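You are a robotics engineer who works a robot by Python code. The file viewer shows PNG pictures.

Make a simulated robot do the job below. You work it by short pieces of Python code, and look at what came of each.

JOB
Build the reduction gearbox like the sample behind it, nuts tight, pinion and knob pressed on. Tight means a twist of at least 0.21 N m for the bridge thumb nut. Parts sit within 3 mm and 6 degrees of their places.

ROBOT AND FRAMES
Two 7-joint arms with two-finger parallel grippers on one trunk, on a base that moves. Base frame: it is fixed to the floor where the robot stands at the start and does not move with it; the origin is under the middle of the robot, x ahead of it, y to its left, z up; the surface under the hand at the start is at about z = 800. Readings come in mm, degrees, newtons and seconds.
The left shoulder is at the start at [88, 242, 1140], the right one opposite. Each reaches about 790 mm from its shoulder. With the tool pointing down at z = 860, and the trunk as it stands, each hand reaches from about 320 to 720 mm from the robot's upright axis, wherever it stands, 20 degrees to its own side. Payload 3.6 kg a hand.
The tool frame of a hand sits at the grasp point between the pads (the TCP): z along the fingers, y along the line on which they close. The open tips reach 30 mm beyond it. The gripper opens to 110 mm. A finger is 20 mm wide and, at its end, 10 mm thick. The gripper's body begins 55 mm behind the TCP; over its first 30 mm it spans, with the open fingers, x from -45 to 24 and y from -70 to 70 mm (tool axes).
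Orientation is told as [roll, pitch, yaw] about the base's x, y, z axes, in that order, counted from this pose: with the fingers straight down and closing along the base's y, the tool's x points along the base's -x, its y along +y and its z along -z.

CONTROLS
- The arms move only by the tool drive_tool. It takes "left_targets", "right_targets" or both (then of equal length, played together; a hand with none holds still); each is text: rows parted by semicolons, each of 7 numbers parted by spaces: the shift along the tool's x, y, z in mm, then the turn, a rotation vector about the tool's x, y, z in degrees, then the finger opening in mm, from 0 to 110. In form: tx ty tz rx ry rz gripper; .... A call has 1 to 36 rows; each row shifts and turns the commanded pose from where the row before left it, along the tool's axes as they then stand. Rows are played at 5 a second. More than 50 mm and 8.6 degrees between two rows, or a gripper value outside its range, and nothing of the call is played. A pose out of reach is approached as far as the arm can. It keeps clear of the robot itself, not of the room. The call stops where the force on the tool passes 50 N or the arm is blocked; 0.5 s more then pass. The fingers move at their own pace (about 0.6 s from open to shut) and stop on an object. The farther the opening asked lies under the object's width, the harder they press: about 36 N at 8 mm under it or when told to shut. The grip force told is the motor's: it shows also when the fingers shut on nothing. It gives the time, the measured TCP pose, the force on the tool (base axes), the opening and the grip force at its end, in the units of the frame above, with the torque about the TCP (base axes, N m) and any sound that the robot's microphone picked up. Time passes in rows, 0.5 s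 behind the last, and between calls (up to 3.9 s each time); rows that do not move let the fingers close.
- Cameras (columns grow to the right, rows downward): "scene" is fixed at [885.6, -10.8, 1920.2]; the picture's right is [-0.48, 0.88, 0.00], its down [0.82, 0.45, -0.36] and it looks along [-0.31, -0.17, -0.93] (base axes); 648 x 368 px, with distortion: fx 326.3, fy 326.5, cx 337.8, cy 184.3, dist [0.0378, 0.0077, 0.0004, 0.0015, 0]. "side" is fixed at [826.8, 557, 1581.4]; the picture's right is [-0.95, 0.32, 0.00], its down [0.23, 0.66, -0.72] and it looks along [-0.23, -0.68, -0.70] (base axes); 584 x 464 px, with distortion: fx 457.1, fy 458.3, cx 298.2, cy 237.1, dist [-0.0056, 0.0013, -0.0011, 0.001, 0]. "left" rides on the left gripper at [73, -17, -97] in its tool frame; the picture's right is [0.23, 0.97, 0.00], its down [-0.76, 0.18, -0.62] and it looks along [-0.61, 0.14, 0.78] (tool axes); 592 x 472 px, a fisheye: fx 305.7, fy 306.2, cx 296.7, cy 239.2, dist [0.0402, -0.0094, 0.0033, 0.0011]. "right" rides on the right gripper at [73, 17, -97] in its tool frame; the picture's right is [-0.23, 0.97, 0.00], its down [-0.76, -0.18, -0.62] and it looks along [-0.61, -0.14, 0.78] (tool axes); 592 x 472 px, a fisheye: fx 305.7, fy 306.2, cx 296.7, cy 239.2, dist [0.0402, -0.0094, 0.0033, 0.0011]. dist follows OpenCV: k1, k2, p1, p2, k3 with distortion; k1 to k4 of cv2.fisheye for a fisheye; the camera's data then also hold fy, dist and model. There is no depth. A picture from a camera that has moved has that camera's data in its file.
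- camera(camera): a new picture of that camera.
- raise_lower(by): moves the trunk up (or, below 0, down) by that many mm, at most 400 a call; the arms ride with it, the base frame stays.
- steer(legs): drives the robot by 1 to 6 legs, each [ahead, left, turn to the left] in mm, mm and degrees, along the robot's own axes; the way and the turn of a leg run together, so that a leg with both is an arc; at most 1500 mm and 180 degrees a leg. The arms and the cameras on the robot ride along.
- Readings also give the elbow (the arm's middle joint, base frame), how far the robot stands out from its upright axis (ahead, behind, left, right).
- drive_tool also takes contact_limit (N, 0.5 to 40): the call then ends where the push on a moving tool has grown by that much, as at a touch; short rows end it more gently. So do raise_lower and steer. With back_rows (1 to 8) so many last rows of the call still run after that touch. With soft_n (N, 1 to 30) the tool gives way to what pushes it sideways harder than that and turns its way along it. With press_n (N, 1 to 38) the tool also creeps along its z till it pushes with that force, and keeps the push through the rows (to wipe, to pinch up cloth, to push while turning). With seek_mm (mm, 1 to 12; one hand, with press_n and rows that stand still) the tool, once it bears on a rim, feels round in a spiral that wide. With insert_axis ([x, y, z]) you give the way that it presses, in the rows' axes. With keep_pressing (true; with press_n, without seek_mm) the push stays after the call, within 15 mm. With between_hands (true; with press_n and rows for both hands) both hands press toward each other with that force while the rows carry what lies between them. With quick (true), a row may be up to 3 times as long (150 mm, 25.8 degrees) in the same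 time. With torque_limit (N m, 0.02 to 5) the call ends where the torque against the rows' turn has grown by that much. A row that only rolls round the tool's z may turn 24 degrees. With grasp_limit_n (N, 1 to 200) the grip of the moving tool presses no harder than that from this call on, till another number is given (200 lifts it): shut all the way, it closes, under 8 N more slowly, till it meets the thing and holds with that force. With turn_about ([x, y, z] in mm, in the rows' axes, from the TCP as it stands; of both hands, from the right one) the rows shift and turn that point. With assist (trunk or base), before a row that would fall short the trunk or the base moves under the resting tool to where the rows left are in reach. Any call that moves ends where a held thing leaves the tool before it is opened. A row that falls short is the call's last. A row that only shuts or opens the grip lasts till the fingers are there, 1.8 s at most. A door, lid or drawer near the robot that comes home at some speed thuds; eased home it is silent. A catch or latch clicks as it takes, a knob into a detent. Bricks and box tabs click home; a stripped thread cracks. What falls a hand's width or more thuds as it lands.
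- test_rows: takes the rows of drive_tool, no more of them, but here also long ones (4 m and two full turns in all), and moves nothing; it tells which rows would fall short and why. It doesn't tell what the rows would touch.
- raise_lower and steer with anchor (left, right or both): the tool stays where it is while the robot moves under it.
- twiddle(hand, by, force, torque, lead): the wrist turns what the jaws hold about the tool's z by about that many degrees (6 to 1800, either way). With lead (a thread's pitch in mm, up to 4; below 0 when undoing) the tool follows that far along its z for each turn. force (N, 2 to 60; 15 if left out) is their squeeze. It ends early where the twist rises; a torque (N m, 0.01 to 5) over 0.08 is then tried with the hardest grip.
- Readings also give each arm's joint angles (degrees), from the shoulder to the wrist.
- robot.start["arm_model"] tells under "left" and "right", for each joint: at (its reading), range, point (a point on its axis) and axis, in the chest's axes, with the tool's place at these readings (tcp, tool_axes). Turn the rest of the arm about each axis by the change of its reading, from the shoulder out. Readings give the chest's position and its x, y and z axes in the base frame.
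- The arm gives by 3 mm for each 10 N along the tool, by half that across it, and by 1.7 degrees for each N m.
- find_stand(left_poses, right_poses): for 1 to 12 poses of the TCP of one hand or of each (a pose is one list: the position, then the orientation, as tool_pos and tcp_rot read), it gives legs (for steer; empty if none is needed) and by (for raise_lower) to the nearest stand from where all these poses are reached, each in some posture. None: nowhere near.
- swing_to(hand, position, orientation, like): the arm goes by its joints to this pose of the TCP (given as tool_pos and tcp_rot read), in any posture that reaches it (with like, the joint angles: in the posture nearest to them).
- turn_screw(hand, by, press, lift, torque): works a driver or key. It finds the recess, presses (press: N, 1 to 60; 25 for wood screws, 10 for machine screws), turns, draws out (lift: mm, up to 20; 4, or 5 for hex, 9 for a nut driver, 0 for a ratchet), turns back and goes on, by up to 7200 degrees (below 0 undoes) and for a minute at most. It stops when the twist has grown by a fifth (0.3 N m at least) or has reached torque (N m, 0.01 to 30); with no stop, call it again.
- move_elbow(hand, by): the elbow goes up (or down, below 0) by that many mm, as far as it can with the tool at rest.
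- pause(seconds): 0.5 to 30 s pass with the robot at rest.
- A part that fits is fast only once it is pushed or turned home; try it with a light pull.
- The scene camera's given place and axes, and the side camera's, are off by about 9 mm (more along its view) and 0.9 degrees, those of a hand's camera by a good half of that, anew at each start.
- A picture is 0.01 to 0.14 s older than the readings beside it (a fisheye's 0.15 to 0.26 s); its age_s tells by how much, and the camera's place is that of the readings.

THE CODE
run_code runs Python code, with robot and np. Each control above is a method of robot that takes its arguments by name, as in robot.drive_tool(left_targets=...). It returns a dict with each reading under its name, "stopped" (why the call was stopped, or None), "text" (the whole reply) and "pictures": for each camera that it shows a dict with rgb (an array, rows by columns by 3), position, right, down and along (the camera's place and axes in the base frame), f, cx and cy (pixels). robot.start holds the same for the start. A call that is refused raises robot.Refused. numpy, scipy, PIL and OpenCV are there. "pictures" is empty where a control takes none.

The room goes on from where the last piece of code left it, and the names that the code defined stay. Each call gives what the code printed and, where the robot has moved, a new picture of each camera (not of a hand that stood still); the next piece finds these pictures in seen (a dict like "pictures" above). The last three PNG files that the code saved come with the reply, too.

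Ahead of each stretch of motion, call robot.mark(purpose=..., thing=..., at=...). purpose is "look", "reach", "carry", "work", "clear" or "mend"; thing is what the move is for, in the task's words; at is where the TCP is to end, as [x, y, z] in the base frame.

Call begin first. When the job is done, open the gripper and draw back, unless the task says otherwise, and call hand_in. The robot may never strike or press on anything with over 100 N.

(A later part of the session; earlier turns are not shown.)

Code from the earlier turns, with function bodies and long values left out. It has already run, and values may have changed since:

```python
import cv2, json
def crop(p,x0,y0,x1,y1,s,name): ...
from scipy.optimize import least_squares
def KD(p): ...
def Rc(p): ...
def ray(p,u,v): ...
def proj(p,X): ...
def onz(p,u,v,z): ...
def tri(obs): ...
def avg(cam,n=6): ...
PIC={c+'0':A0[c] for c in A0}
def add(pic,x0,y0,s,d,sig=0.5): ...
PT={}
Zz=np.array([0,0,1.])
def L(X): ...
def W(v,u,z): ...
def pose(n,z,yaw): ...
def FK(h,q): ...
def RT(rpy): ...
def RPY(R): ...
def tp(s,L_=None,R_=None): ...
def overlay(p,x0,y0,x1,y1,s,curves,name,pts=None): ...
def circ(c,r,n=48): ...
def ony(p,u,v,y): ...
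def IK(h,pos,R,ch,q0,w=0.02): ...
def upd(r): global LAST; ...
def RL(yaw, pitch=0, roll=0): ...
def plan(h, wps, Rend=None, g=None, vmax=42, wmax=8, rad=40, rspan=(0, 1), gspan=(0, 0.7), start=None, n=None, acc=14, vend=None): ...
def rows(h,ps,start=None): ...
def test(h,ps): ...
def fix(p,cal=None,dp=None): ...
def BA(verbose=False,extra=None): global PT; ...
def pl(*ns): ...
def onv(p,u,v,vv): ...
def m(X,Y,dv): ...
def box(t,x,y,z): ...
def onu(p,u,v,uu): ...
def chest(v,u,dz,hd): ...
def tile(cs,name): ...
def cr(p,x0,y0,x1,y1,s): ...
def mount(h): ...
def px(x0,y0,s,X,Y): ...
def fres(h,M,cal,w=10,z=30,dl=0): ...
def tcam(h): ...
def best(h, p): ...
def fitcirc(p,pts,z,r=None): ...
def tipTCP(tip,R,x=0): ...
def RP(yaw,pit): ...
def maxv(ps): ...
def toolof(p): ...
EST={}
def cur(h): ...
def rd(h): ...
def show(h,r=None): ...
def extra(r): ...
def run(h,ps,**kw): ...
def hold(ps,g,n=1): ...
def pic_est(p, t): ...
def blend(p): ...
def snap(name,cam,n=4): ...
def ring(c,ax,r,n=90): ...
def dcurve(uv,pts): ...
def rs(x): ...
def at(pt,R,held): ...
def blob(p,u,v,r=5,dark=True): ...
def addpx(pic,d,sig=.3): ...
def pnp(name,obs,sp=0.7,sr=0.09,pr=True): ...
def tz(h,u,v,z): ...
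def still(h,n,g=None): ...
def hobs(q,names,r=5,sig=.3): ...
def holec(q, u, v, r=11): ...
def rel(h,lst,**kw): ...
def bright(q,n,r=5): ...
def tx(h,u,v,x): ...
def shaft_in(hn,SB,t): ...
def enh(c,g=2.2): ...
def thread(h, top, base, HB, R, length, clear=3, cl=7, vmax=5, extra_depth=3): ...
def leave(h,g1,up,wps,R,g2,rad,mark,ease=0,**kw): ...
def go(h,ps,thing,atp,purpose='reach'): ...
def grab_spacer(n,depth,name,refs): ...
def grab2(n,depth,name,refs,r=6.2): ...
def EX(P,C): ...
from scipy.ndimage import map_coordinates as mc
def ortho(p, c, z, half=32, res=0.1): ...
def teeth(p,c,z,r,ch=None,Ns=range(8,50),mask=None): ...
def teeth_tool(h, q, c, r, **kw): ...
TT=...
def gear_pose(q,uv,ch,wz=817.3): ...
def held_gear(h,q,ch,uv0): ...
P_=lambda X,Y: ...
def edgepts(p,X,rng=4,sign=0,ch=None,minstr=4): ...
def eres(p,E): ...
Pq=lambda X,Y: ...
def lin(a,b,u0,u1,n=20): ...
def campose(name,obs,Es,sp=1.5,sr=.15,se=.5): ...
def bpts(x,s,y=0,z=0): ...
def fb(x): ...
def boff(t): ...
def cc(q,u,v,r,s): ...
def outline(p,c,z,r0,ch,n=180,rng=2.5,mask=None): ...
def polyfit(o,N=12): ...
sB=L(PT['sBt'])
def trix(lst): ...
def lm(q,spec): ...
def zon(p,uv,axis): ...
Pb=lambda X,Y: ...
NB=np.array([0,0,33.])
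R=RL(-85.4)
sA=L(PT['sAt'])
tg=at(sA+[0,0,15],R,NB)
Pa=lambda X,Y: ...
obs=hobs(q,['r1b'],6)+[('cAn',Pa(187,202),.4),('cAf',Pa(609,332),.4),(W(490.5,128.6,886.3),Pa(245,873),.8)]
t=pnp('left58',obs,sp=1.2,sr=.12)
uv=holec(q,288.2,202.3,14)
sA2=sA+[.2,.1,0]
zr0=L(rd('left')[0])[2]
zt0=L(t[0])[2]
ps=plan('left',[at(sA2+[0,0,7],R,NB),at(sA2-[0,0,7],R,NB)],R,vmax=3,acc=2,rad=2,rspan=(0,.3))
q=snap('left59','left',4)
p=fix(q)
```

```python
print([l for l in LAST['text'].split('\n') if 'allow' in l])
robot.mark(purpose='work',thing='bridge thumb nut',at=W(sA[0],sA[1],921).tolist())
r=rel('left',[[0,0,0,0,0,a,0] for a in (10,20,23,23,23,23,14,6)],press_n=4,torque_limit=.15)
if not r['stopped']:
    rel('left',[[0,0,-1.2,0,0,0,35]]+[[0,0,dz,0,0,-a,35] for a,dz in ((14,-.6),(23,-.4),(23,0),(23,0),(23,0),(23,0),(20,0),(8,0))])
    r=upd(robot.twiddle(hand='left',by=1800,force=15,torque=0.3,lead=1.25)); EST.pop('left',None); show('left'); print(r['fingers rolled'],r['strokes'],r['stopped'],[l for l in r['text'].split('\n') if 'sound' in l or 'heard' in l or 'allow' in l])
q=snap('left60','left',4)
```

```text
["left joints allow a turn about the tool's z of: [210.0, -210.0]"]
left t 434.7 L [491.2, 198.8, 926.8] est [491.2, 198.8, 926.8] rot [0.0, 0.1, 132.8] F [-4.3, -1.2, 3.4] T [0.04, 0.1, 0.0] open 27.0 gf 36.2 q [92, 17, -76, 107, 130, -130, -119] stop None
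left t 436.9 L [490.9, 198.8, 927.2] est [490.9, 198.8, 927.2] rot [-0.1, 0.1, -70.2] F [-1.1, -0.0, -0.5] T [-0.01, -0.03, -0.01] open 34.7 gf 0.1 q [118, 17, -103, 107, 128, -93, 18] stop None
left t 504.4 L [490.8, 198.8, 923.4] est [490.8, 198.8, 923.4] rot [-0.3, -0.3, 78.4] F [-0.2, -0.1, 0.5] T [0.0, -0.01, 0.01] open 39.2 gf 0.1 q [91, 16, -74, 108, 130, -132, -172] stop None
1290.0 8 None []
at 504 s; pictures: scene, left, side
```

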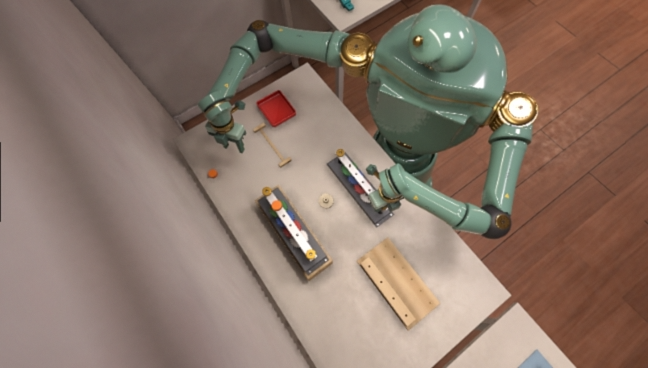

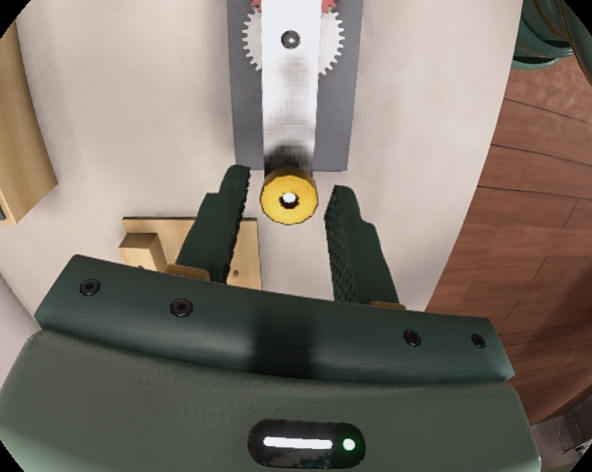

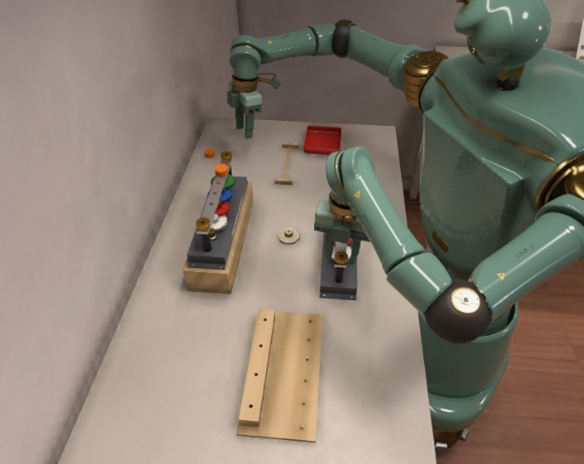

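```python
uv=holec(q,289,200,14); print(uv,[np.round(tz('left',*uv,z),2).tolist() for z in(22,23,24)])
r=upd(robot.twiddle(hand='left',by=1200,force=15,torque=0.3,lead=1.25)); EST.pop('left',None); show('left'); print(r['fingers rolled'],r['strokes'],r['stopped']); print(r['text'][-420:])
q=snap('left61','left',4); p=fix(q)
overlay(p|{'rgb':enh(q['rgb'],1.0)},170,20,430,280,4,[(ring(PT[n],[0,0,1],3),(255,0,0)) for n in ['cAf','cAn','sAt']],'a.png')
```

```text
(288.7417297363281, 199.5895233154297) [[0.67, 0.09, 22.0], [0.08, 0.19, 23.0], [-0.51, 0.3, 24.0]]
left t 539.9 L [491.4, 199.1, 924.9] est [491.4, 199.1, 924.9] rot [0.0, -0.4, 173.3] F [-0.0, -0.2, 0.0] T [-0.01, 0.01, -0.01] open 39.9 gf 0.1 q [107, 18, -92, 107, 128, -108, -91] stop the twist at the wrist rose to the torque asked for
260.0 4 the twist at the wrist rose to the torque asked for
.3, 93.8, -123.8, 103.8, 149.3]
right_elbow: [286.8, -607.2, 1097.8]
trunk travel left (down, up): [-221.0, 542.0]
robot x, y, heading: [93.6, -67.5, 3.4]
stands out: [537.0, 325.0, 362.0, 616.0]
chest position: [172.0, -63.5, 1107.1]
chest axes: [[0.972, 0.0581, -0.2276], [-0.0596, 0.9982, 0.0002], [0.2272, 0.0134, 0.9738]]
fingers rolled: 260.0
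strokes: 4
stopped: the twist at the wrist rose to the torque asked for
at 540 s; pictures: scene, left, side, a.png
```

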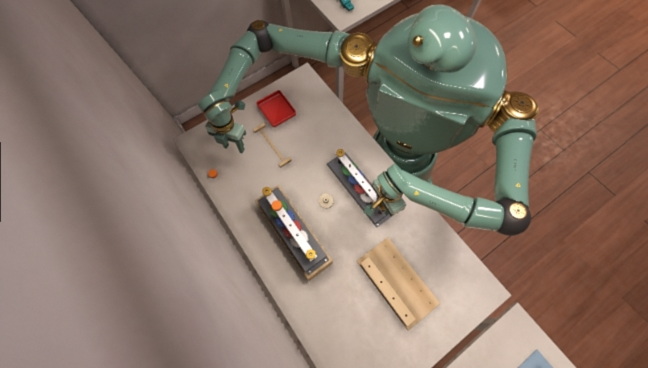

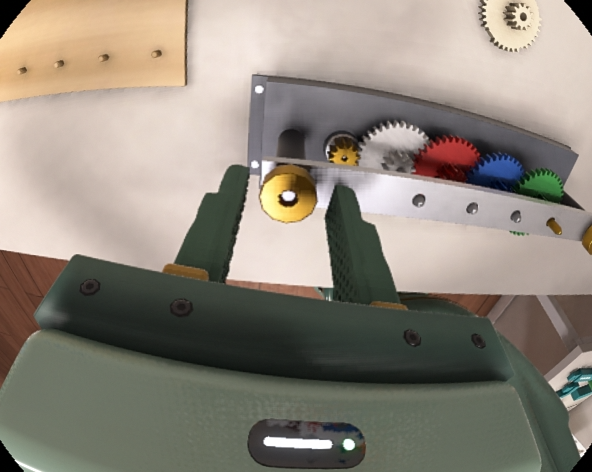

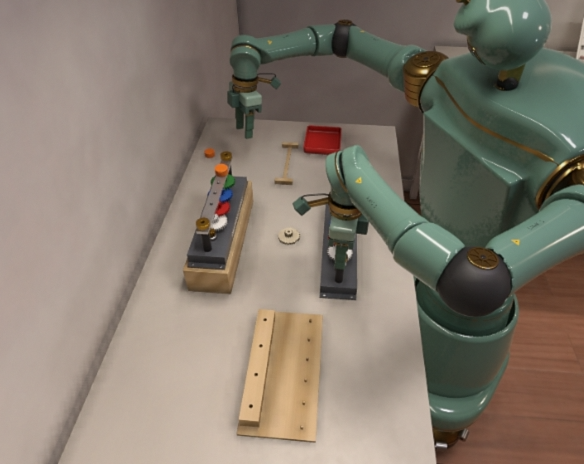

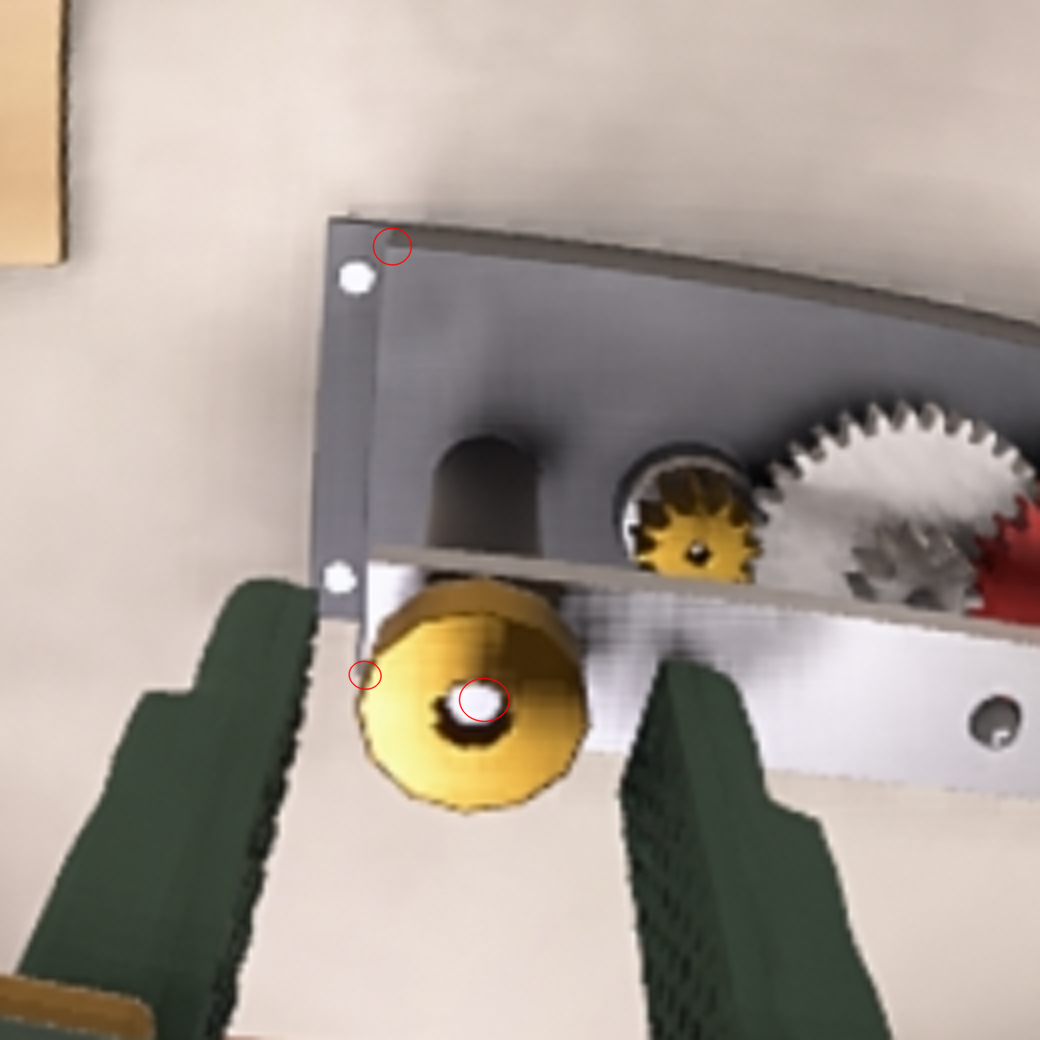

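```python
Pa=lambda X,Y:px(170,20,4,X,Y)
t=pnp('left61',[('cream',blob(q,523,17,4),.3),('cAf',Pa(386,247),.5),('sAt',Pa(475,702),.5),(TT['T4'],(562,233.5),1)],sp=1.2,sr=.15); p=fix(q)
print('nut top',zon(p,Pa(474,714),sA))
l0=L(rd('left')[0])
ps=plan('left',[(l0[0],l0[1],970),(470,400,985)],None,rad=25)
test('left',ps); go('left',ps,'bridge thumb nut',(470,400,985),'clear')
kn=np.array([885.2,-275.8]); Rk=RP(35,6)
tg=tipTCP((kn[0],kn[1],835),Rk)
ps=plan('right',[(tg[0],tg[1],900),tuple(tg)],Rk,g=46,rad=30,vmax=30,acc=10); print(maxv(ps)); test('right',ps)
go('right',ps,'knob',tuple(tg))
q=snap('right40','right',4); p=fix(q)
overlay(p|{'rgb':enh(q['rgb'],1.1)},250,120,370,240,8,[(ring(W(*kn,813.4),[0,0,1],15),(0,255,0)),(ring(W(*kn,799.3),[0,0,1],15),(0,255,255))],'a.png')
```

```text
pnp [-0.29, -1.04, -0.95] [0.09, -0.02, -0.04] res [[0.0, -0.1], [-0.0, -0.1], [0.3, 0.2], [-2.7, -0.2]]
nut top (np.float64(898.3), np.float64(0.39))
9 rows: every row is in reach
left t 542.1 L [466.1, 402.2, 983.8] est [470.0, 400.0, 985.0] rot [0.1, -0.4, 173.3] F [0.8, -0.3, -0.8] T [-0.01, -0.02, -0.02] open 35.1 gf 0.0 q [110, 45, -86, 103, 138, -121, -114] stop None
930.1804873391632
8 rows: every row is in reach
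right t 544.1 L [883.9, -275.1, 865.2] est [882.6, -277.6, 864.8] rot [0.4, -6.0, 35.0] F [0.7, 0.3, -0.5] T [0.01, 0.0, -0.04] open 45.7 gf 0.0 q [88, 61, -72, 52, -127, 100, 131] stop None
at 544 s; pictures: scene, right, left, side, a.png
```

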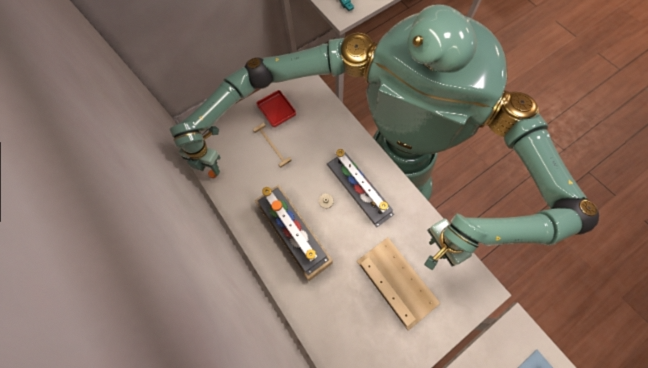

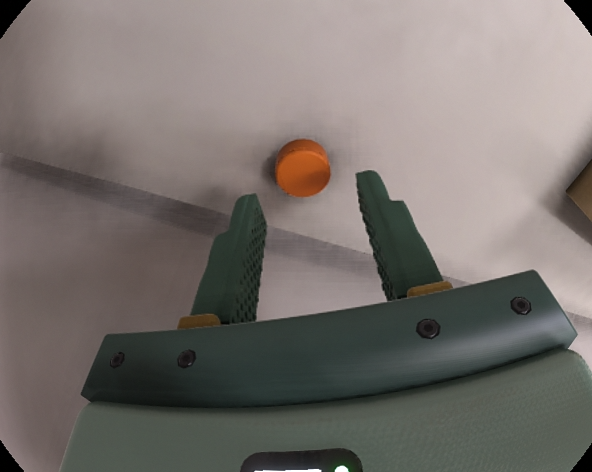

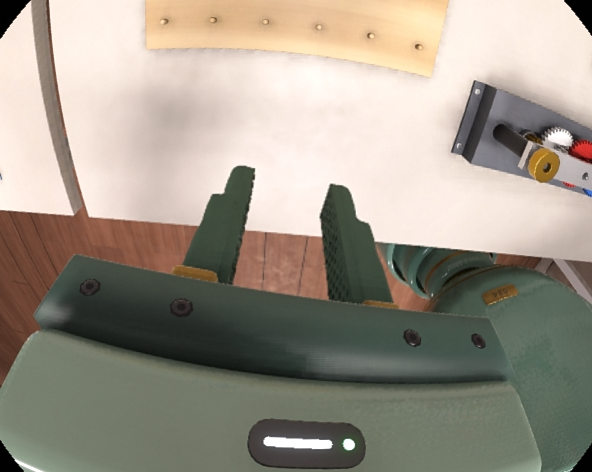

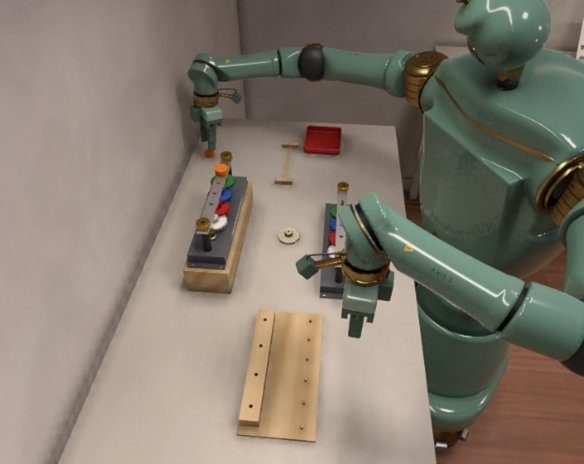

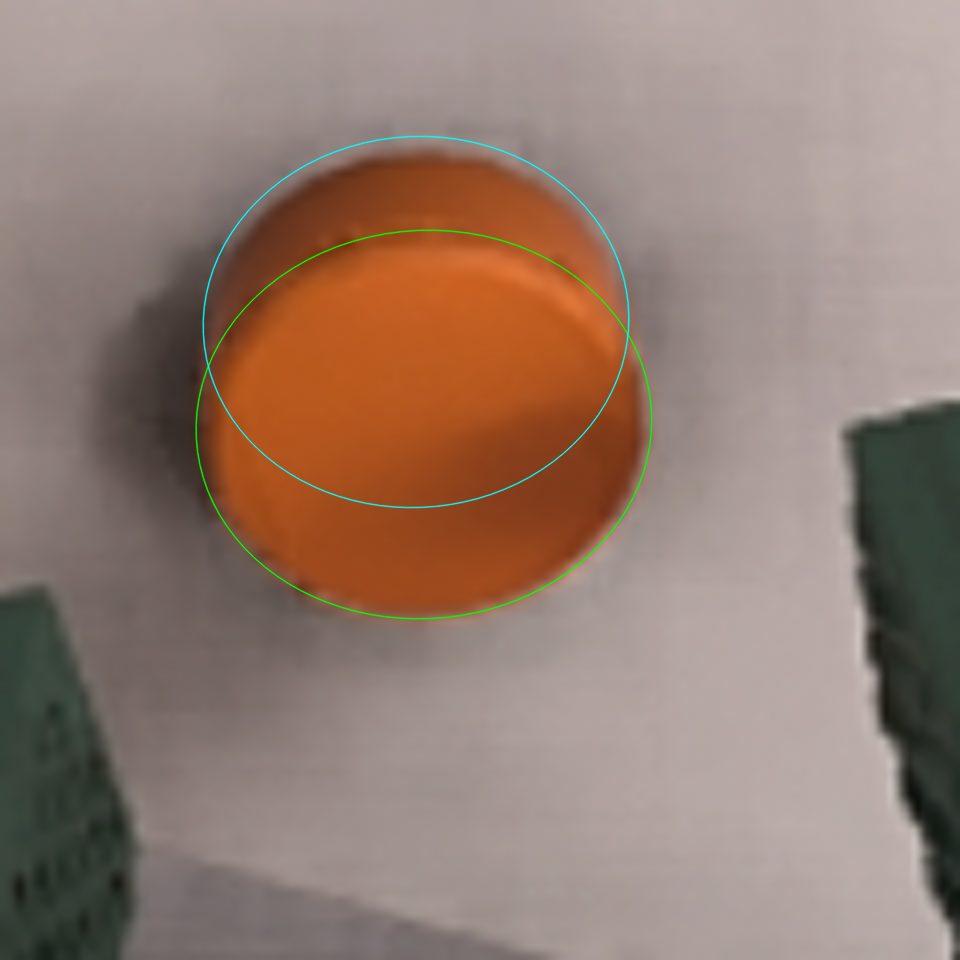

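```python
EST['right']=toolof(fix(q))
d=-(Rk[:,0]); d=L(d); d=d/np.linalg.norm(d[:2]); kn2=kn+0.6*d[:2]; print(kn2)
tg=at((kn2[0],kn2[1],807.5),Rk,[0,0,25.2]); print(tg)
ps=plan('right',[tg+[0,0,18],tuple(tg)],Rk,g=40,vmax=12,acc=5,rad=8); ps+=hold(ps,0)
go('right',ps,'knob',tuple(tg))
q=snap('right41','right',4); p=fix(q); tk=toolof(p)
overlay(p|{'rgb':enh(q['rgb'],1.1)},250,140,370,260,8,[(ring(W(*kn2,812.5),[0,0,1],14.3),(0,255,0)),(ring(W(*kn2,799.3),[0,0,1],14.3),(0,255,255))],'a.png')
```

```text
[ 885.7 -275.5]
[ 883.5 -277.   832.6]
right t 546.2 L [882.7, -279.5, 833.3] est [883.5, -277.0, 832.6] rot [0.0, -6.1, 34.7] F [-0.6, 0.1, 0.3] T [0.01, -0.01, 0.02] open 28.2 gf 35.8 q [83, 60, -71, 50, -125, 95, 133] stop None
at 546 s; pictures: scene, right, side, a.png
```

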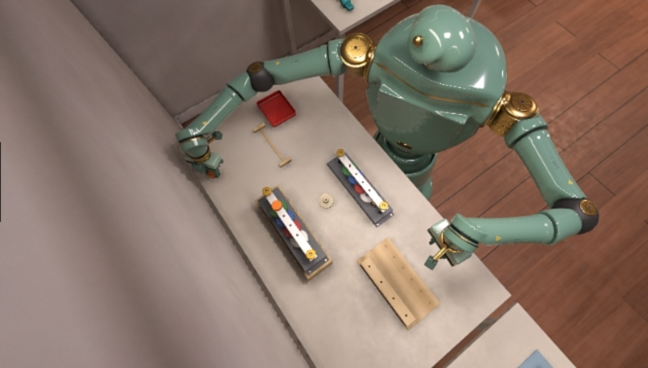

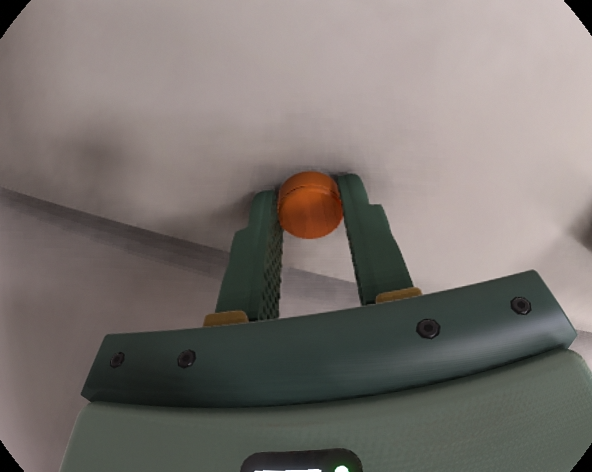

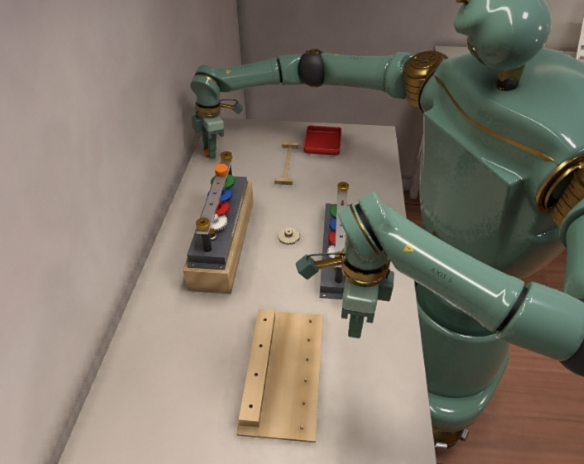

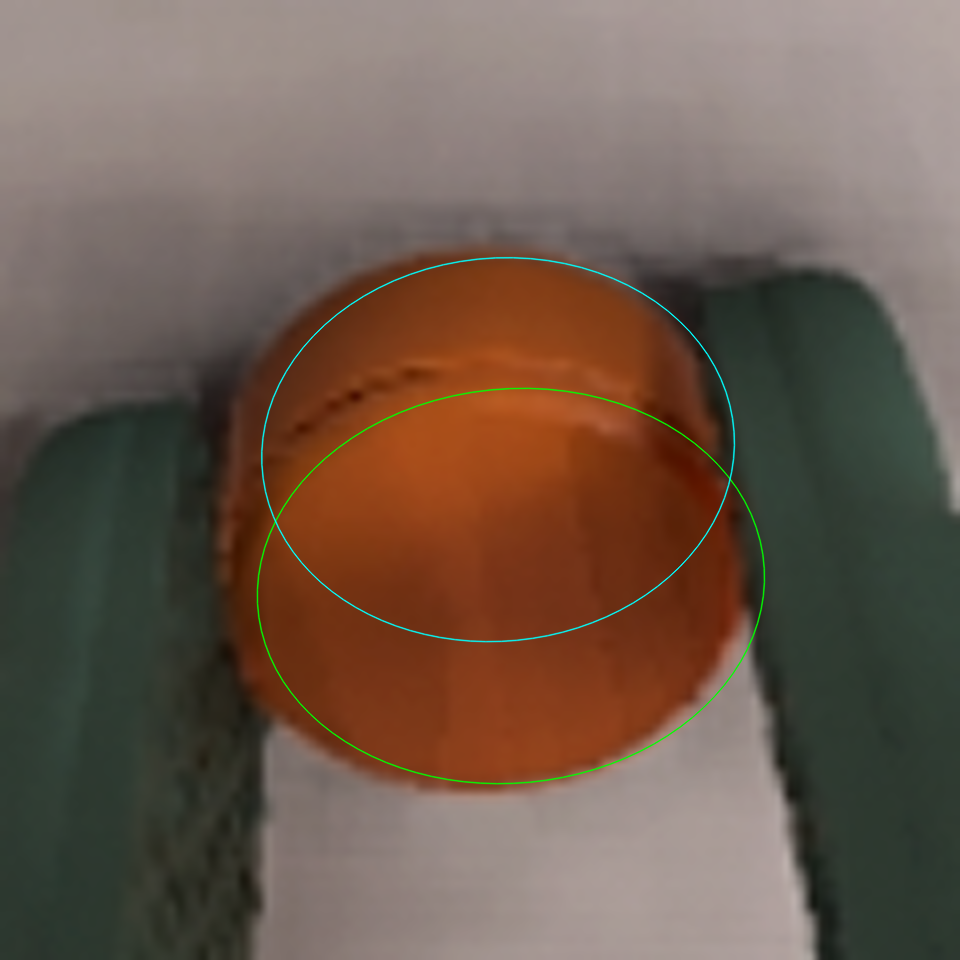

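```python
def sil(q,c0,angs,r0,r1):
    a=q['rgb'].astype(np.float32); g=a.mean(2); o=(a[...,0]-a[...,2])/(a.sum(2)+20); P=[]
    for an in np.radians(angs):
        rr=np.linspace(r0,r1,200); co=[c0[1]+rr*np.sin(an),c0[0]+rr*np.cos(an)]
        pr=mc(a[...,2],co,order=1); lo,hi=np.median(pr[:25]),np.median(pr[-25:])
        k=np.argmax(pr>(lo+hi)/2); P.append((co[1][k],co[0][k]))
    return np.array(P)
def cyl_res(cam,P,c,ax,r,h,ch=1.0):
    pts=np.vstack([ring(c,ax,r),ring(c+ax*(h-ch),ax,r),ring(c+ax*h,ax,r-ch)]); hull=cv2.convexHull(proj(cam,pts).astype(np.float32))
    return np.array([cv2.pointPolygonTest(hull,(float(u),float(v)),True) for u,v in P])
P40=sil(PIC['right40'],(302.5,167.5),np.arange(0,360,10),22,34)
P41=sil(q,(309.8,204.5),np.r_[np.arange(30,131,8),np.arange(245,305,8)],28,39)
M=tcam('right'); axk=Rk.T@Zz; p40=fix(PIC['right40'])
def f(x):
    return np.r_[cyl_res(p40,P40,W(x[0],x[1],799.3+x[7]),Zz,x[5],x[6])/.3,cyl_res(M,P41,x[2:5],axk,x[5],x[6])/.3,x[7]/1.,(x[4]-33.3)/1.2,(x[5]-14.4)/.3,x[3]/.3]
from scipy.optimize import minimize
s=minimize(lambda x:np.sum(np.sqrt(1+f(x)**2)),np.array([885.7,-275.5,0,0,33.,14.4,14,0]),method='Powell'); s=minimize(lambda x:np.sum(np.sqrt(1+f(x)**2)),s.x,method='Nelder-Mead',options=dict(maxiter=6000,xatol=.01,fatol=.01)); print(np.round(s.x,2).tolist(),np.round(f(s.x)*.3,1).tolist(),axk)
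KB=s.x[2:5].copy(); kr,kh=s.x[5:7]
overlay(M|{'rgb':enh(q['rgb'],1.1)},250,140,370,260,8,[(ring(KB,axk,kr),(0,255,255)),(ring(KB+axk*(kh-1),axk,kr),(0,255,0))],'a.png')
```

```text
[885.71, -275.55, 0.1, 0.07, 33.13, 14.52, 14.83, 0.03] [-0.4, 0.0, -0.1, -0.0, 0.2, 0.3, 0.2, -0.1, -0.1, 0.1, 0.0, -0.0, -0.7, 0.1, 0.2, -0.9, -1.9, -1.9, 0.1, 1.4, 1.2, -0.1, -0.0, -0.0, -0.1, 0.2, 0.1, -0.0, 0.1, 0.1, -0.2, -0.2, 0.1, 0.3, -0.3, -0.0, 0.1, 0.1, 0.2, -0.1, 0.0, -0.1, -0.1, -0.2, -0.1, -0.2, -0.0, 0.2, 0.3, 0.0, 0.1, 0.1, -0.0, -0.1, -0.2, -0.0, 0.0, 0.0, -0.0, 0.1, 0.1] [-0.1  0.  -1. ]
at 546 s; pictures: a.png
```

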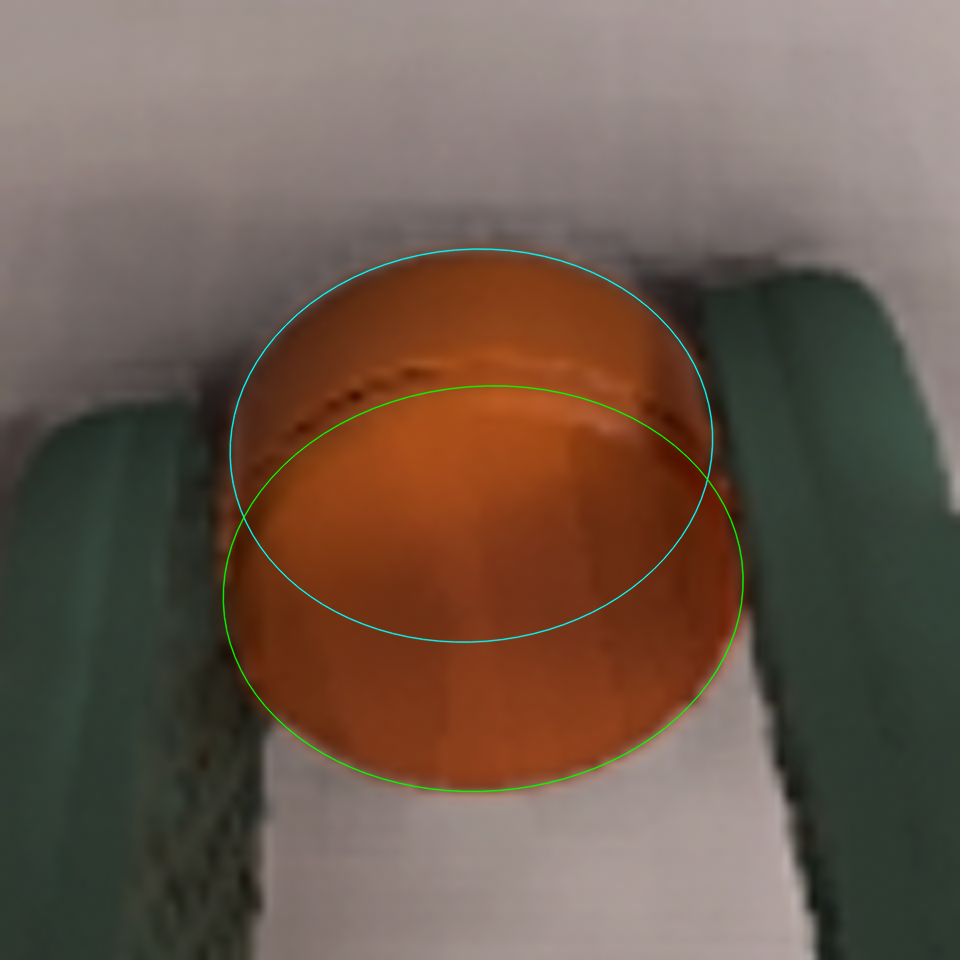

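```python
R=RP(170,6); top4=np.array([490,19.7,898.3]); tg=at(top4+[0,0,20],R,KB); l0=L(cur('right')[0])
ps=plan('right',[(l0[0],l0[1],915),(690,-255,965),(tg[0],tg[1],975),tuple(tg)],R,rad=[55,90,20],rspan=(.2,.93),vmax=40)
print(len(ps),maxv(ps)); test('right',ps)
go('right',ps,'knob',tuple(tg),'carry')
q=snap('right42','right',4); p=fix(q)
overlay(p|{'rgb':enh(q['rgb'],1.1)},60,0,460,300,3,[(ring(PT[n],[0,0,1],3),(255,0,0)) for n in ['cream','cBf','cAf','scBf','scBn']]+[(ring(W(490,19.7,898.3),[0,0,1],1),(255,0,0)),(ring(W(sB[0],sB[1],898.6),[0,0,1],4.3),(255,0,0))],'a.png')
```

```text
24 931.0701982562878
24 rows: every row is in reach
right t 551.3 L [493.4, 21.1, 951.1] est [493.3, 19.2, 951.3] rot [0.2, -6.0, 169.9] F [-0.5, 0.1, 0.4] T [0.01, -0.01, -0.02] open 28.2 gf 35.7 q [98, 43, -76, 133, -121, 119, 89] stop None
at 551 s; pictures: scene, right, side, a.png
```

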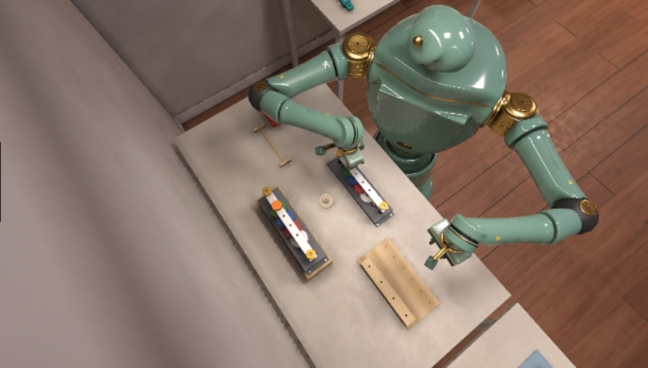

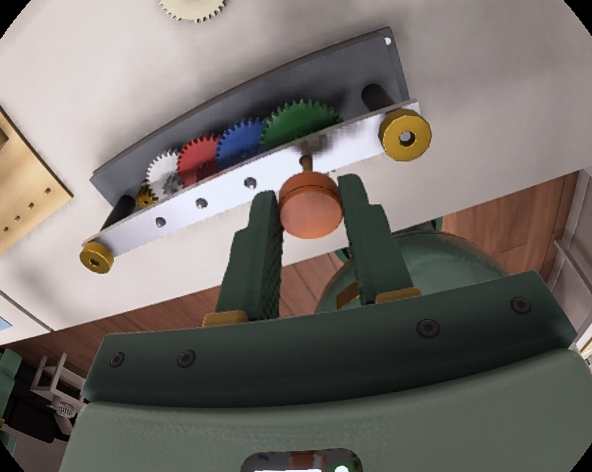

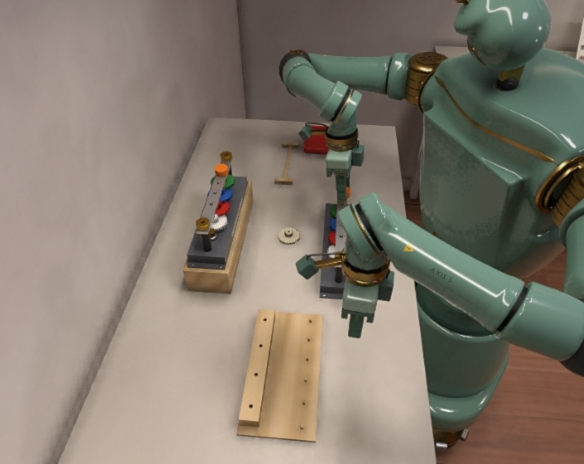

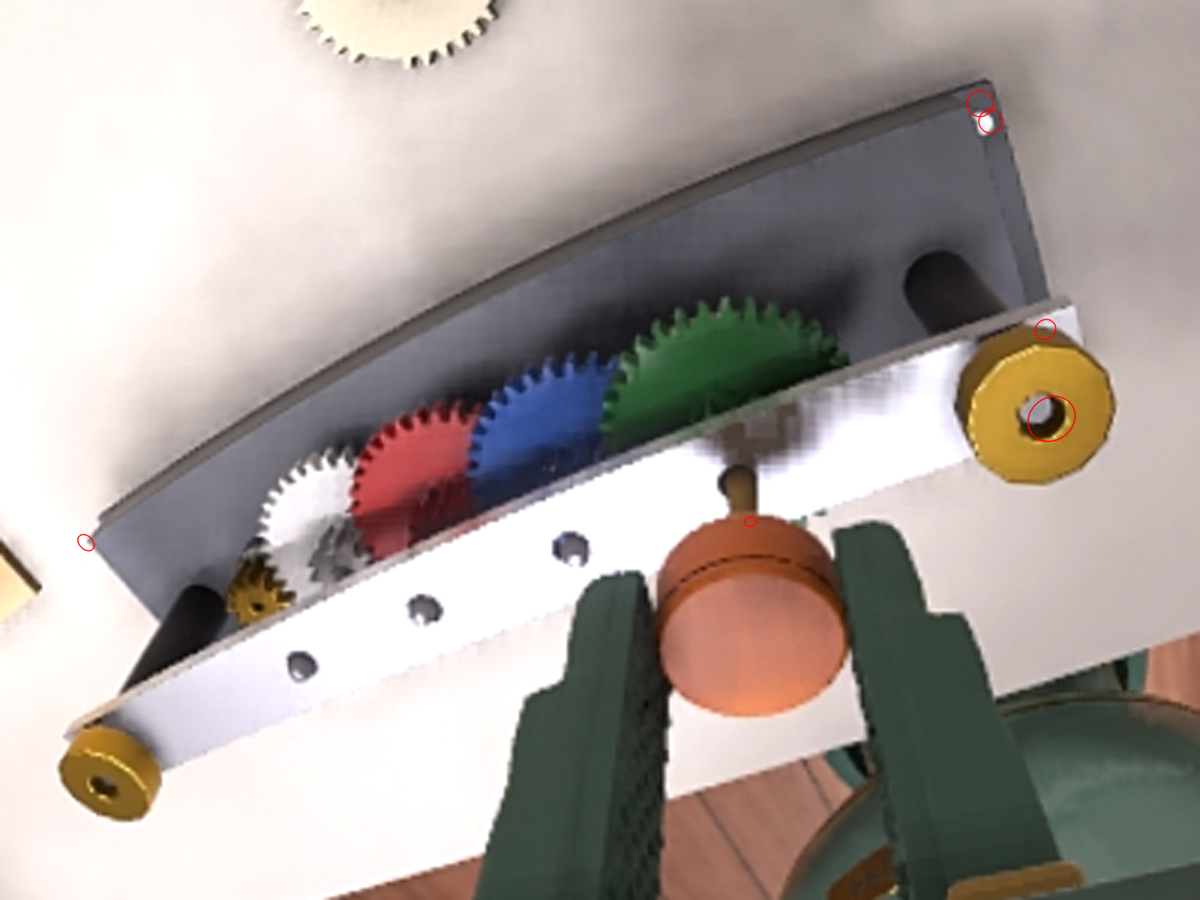

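```python
Pa=lambda X,Y:px(60,0,3,X,Y)
obs=[(W(sB[0],sB[1],898.6),Pa(1042,414),.4),(W(sA[0],sA[1],898.6),Pa(103,786),.5),('cAf',Pa(88,540),.6),('scBf',Pa(984,123),.7)]
t=pnp('right42',obs,sp=1.5,sr=.15); p=fix(q); print(L(t[0]),np.round(L(t[0]+t[1]@KB),2).tolist(), 'knob axis',np.round(L(t[1]@axk),3))
pl_=fix(PIC['left61'])
sh=lambda P,v,u:[(ring(W(v,u,z),[0,0,1],r_),(255,0,0)) for z,r_ in((886.3,2.5),(894.5,2.5),(898.3,.9))]
overlay(p|{'rgb':enh(q['rgb'],1.0)},285,145,330,185,20,sh(p,490,19.7),'a.png')
overlay(pl_,535,208,580,248,20,sh(pl_,490,19.7),'b.png')
```

```text
pnp [-0.36, -0.92, 1.98] [0.08, -0.0, 0.02] res [[0.1, 0.2], [0.3, -0.2], [-0.6, 0.1], [-0.1, -0.7]]
[493.1  20.1 953.1] [489.72, 20.51, 920.17] knob axis [0. 0. 1.]
at 551 s; pictures: a.png, b.png
```

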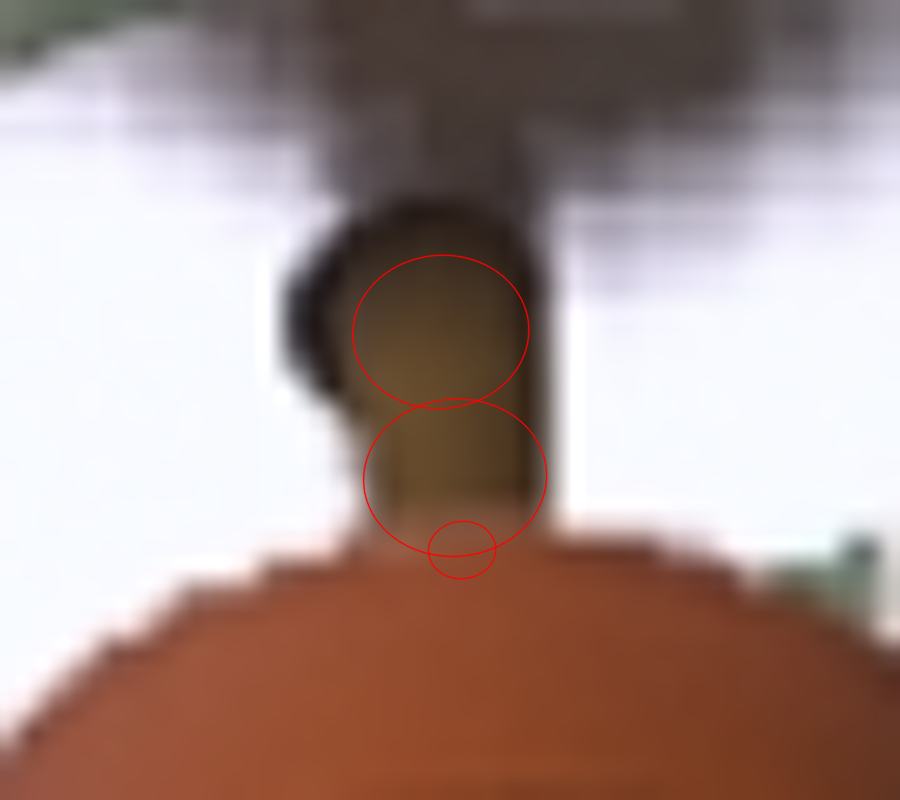

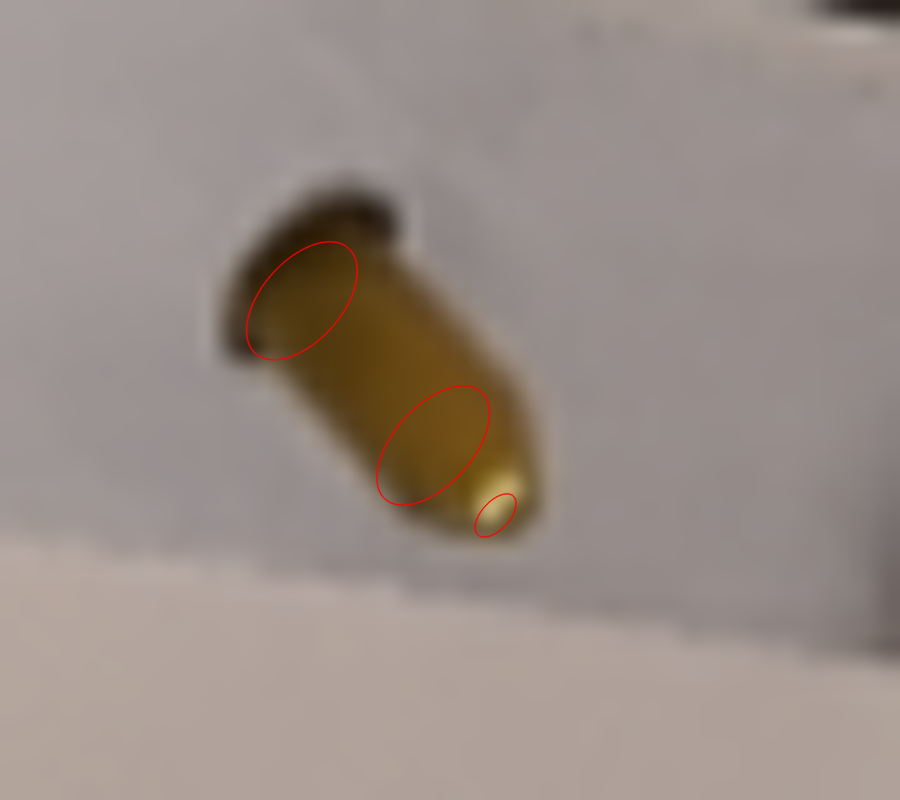

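```python
EST['right']=t; top4=np.array([490.3,19.7,898.3])
robot.mark(purpose='carry',thing='knob',at=W(*at(top4-[0,0,5],R,KB)).tolist())
zr0=L(rd('right')[0])[2]; zk0=L(t[0]+t[1]@KB)[2]
ps=plan('right',[at(top4+[0,0,8],R,KB),at(top4-[0,0,10],R,KB)],R,vmax=3.5,acc=2,rad=2,rspan=(0,.3))
run('right',ps,contact_limit=5); print(len(ps),'knob bottom z',zk0+L(rd('right')[0])[2]-zr0)
q=snap('right43','right',4); p=fix(q)
overlay(p|{'rgb':enh(q['rgb'],1.1)},60,0,460,320,3,[(ring(PT[n],[0,0,1],3),(255,0,0)) for n in ['cream','cBf','cAf','scBf']]+[(ring(W(sB[0],sB[1],898.6),[0,0,1],4.3),(255,0,0))],'a.png')
```

```text
right t 553.9 L [494.2, 18.6, 922.7] est [494.2, 18.6, 922.7] rot [-0.2, -6.0, 169.9] F [0.6, 1.8, 2.5] T [0.17, -0.01, 0.01] open 28.2 gf 35.3 q [95, 44, -79, 134, -125, 116, 90] stop stopped in row 11 (right hand): the force on the tool changed by as much as was asked; the commanded pose now lies on the row's line, as far along as the tool got
  >> ['heard: snap', "stopped in row 11 (right hand): the force on the tool changed by as much as was asked; the commanded pose now lies on the row's line, as far along as the tool got"]
11 knob bottom z 891.7658081202327
at 554 s; pictures: scene, right, side, a.png
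```

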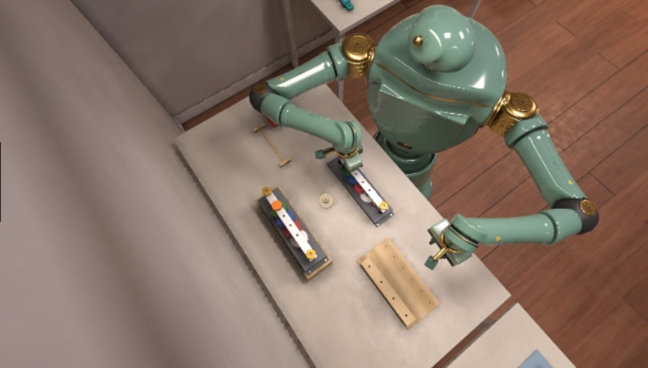

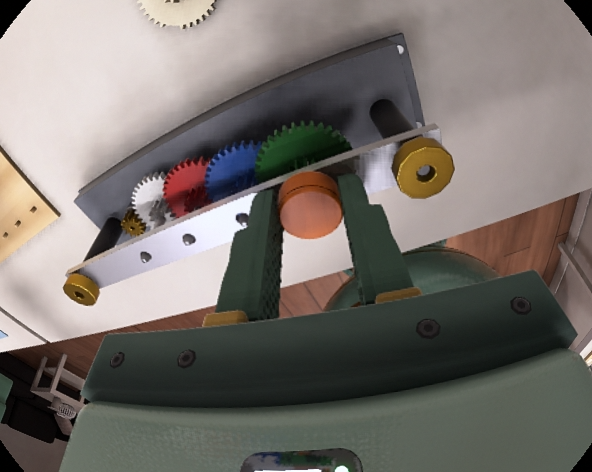

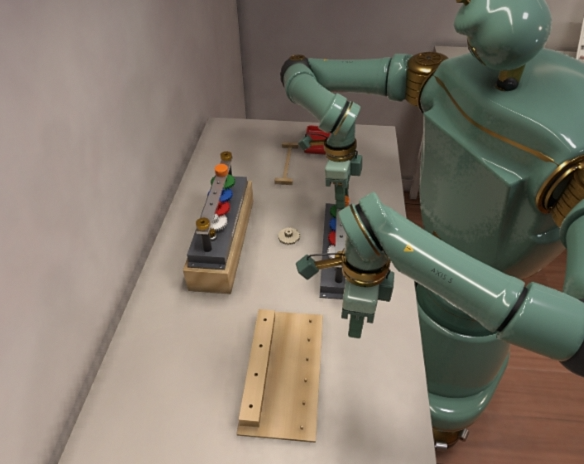

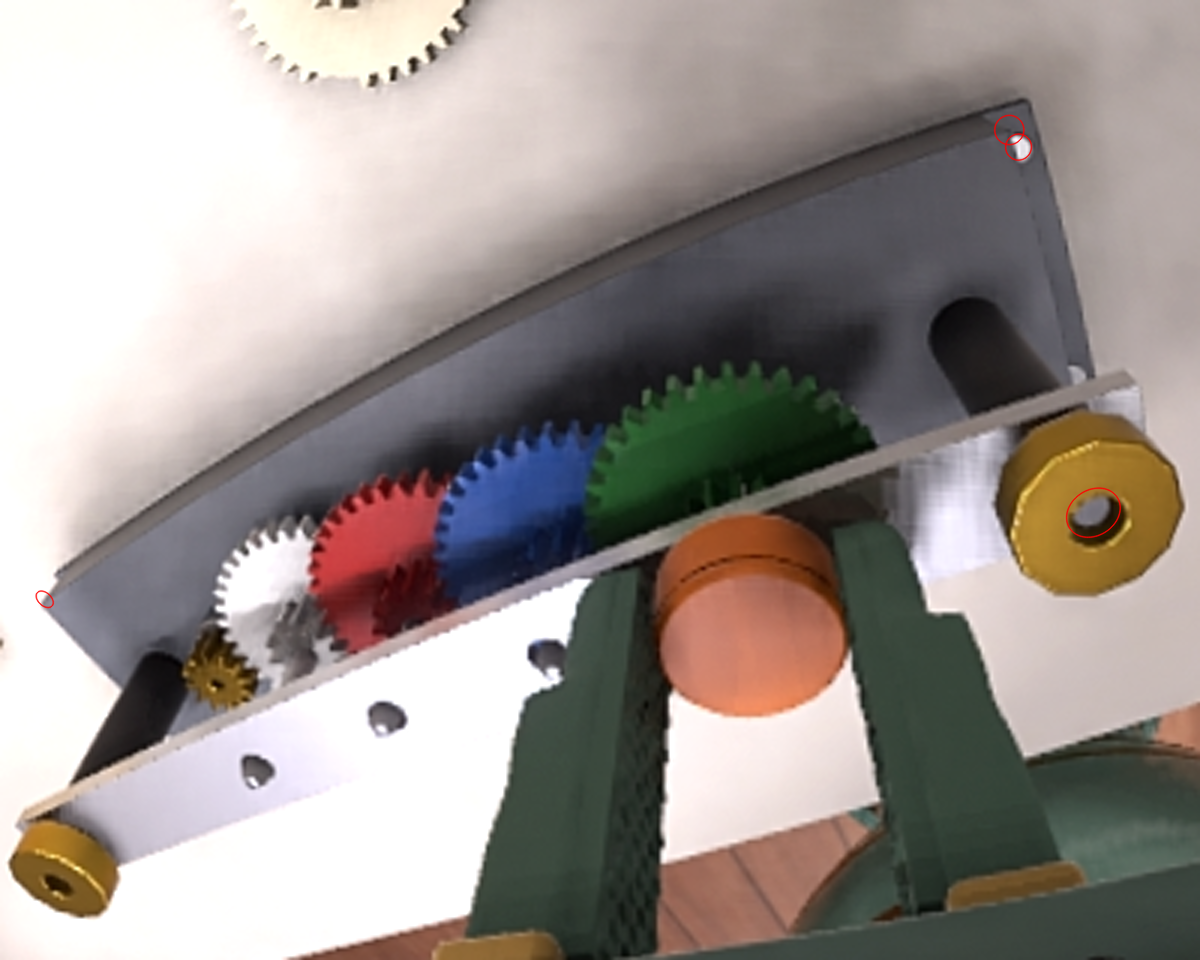

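```python
def knobz(name,obs):
    q=PIC[name]; t=pnp(name,obs,sp=2,sr=.2)
    P=sil(q,(309.8,204.5),np.r_[np.arange(40,121,8)],28,39)
    f=lambda x:cyl_res(M,P,KB+axk*x[0],axk,kr,kh)
    s=least_squares(f,[0.],diff_step=None,x_scale=1,jac='3-point') if False else min(np.arange(-3,6,.1),key=lambda d:np.sum(f([d])**2))
    b=L(t[0]+t[1]@(KB+axk*s)); print('slip',round(s,1),'knob bottom',np.round(b,1).tolist(),'top',round(b[2]+kh,1)); return t
obs=[(W(sB[0],sB[1],898.6),Pa(1097,517),.4),(W(sA[0],sA[1],898.6),Pa(58,884),.5),('cAf',Pa(42,603),.6),('scBf',Pa(1018,147),.7)]
t=knobz('right43',obs)
robot.mark(purpose='work',thing='knob',at=W(*at(top4-[0,0,9],R,KB)).tolist())
r=run('right',still('right',12),press_n=25,insert_axis=(-axk).tolist())
q=snap('right44','right',4); p=fix(q)
overlay(p|{'rgb':enh(q['rgb'],1.1)},60,0,460,320,3,[(ring(PT[n],[0,0,1],3),(255,0,0)) for n in ['cream','cBf','cAf','scBf']]+[(ring(W(sB[0],sB[1],898.6),[0,0,1],4.3),(255,0,0))],'a.png')
```

```text
pnp [-0.42, 0.09, -1.82] [0.1, -0.01, 0.14] res [[-0.0, 0.1], [0.2, -0.6], [-0.6, 0.5], [0.3, -0.0]]
slip 0.2 knob bottom [491.0, 18.8, 889.4] top 904.3
right t 556.5 L [494.4, 18.5, 922.4] est [494.4, 18.5, 922.4] rot [-0.3, -6.1, 169.9] F [0.6, 1.7, 25.3] T [0.11, 0.15, 0.0] open 28.2 gf 36.2 q [94, 44, -79, 134, -125, 116, 89] stop None
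at 557 s; pictures: scene, side, a.png
```

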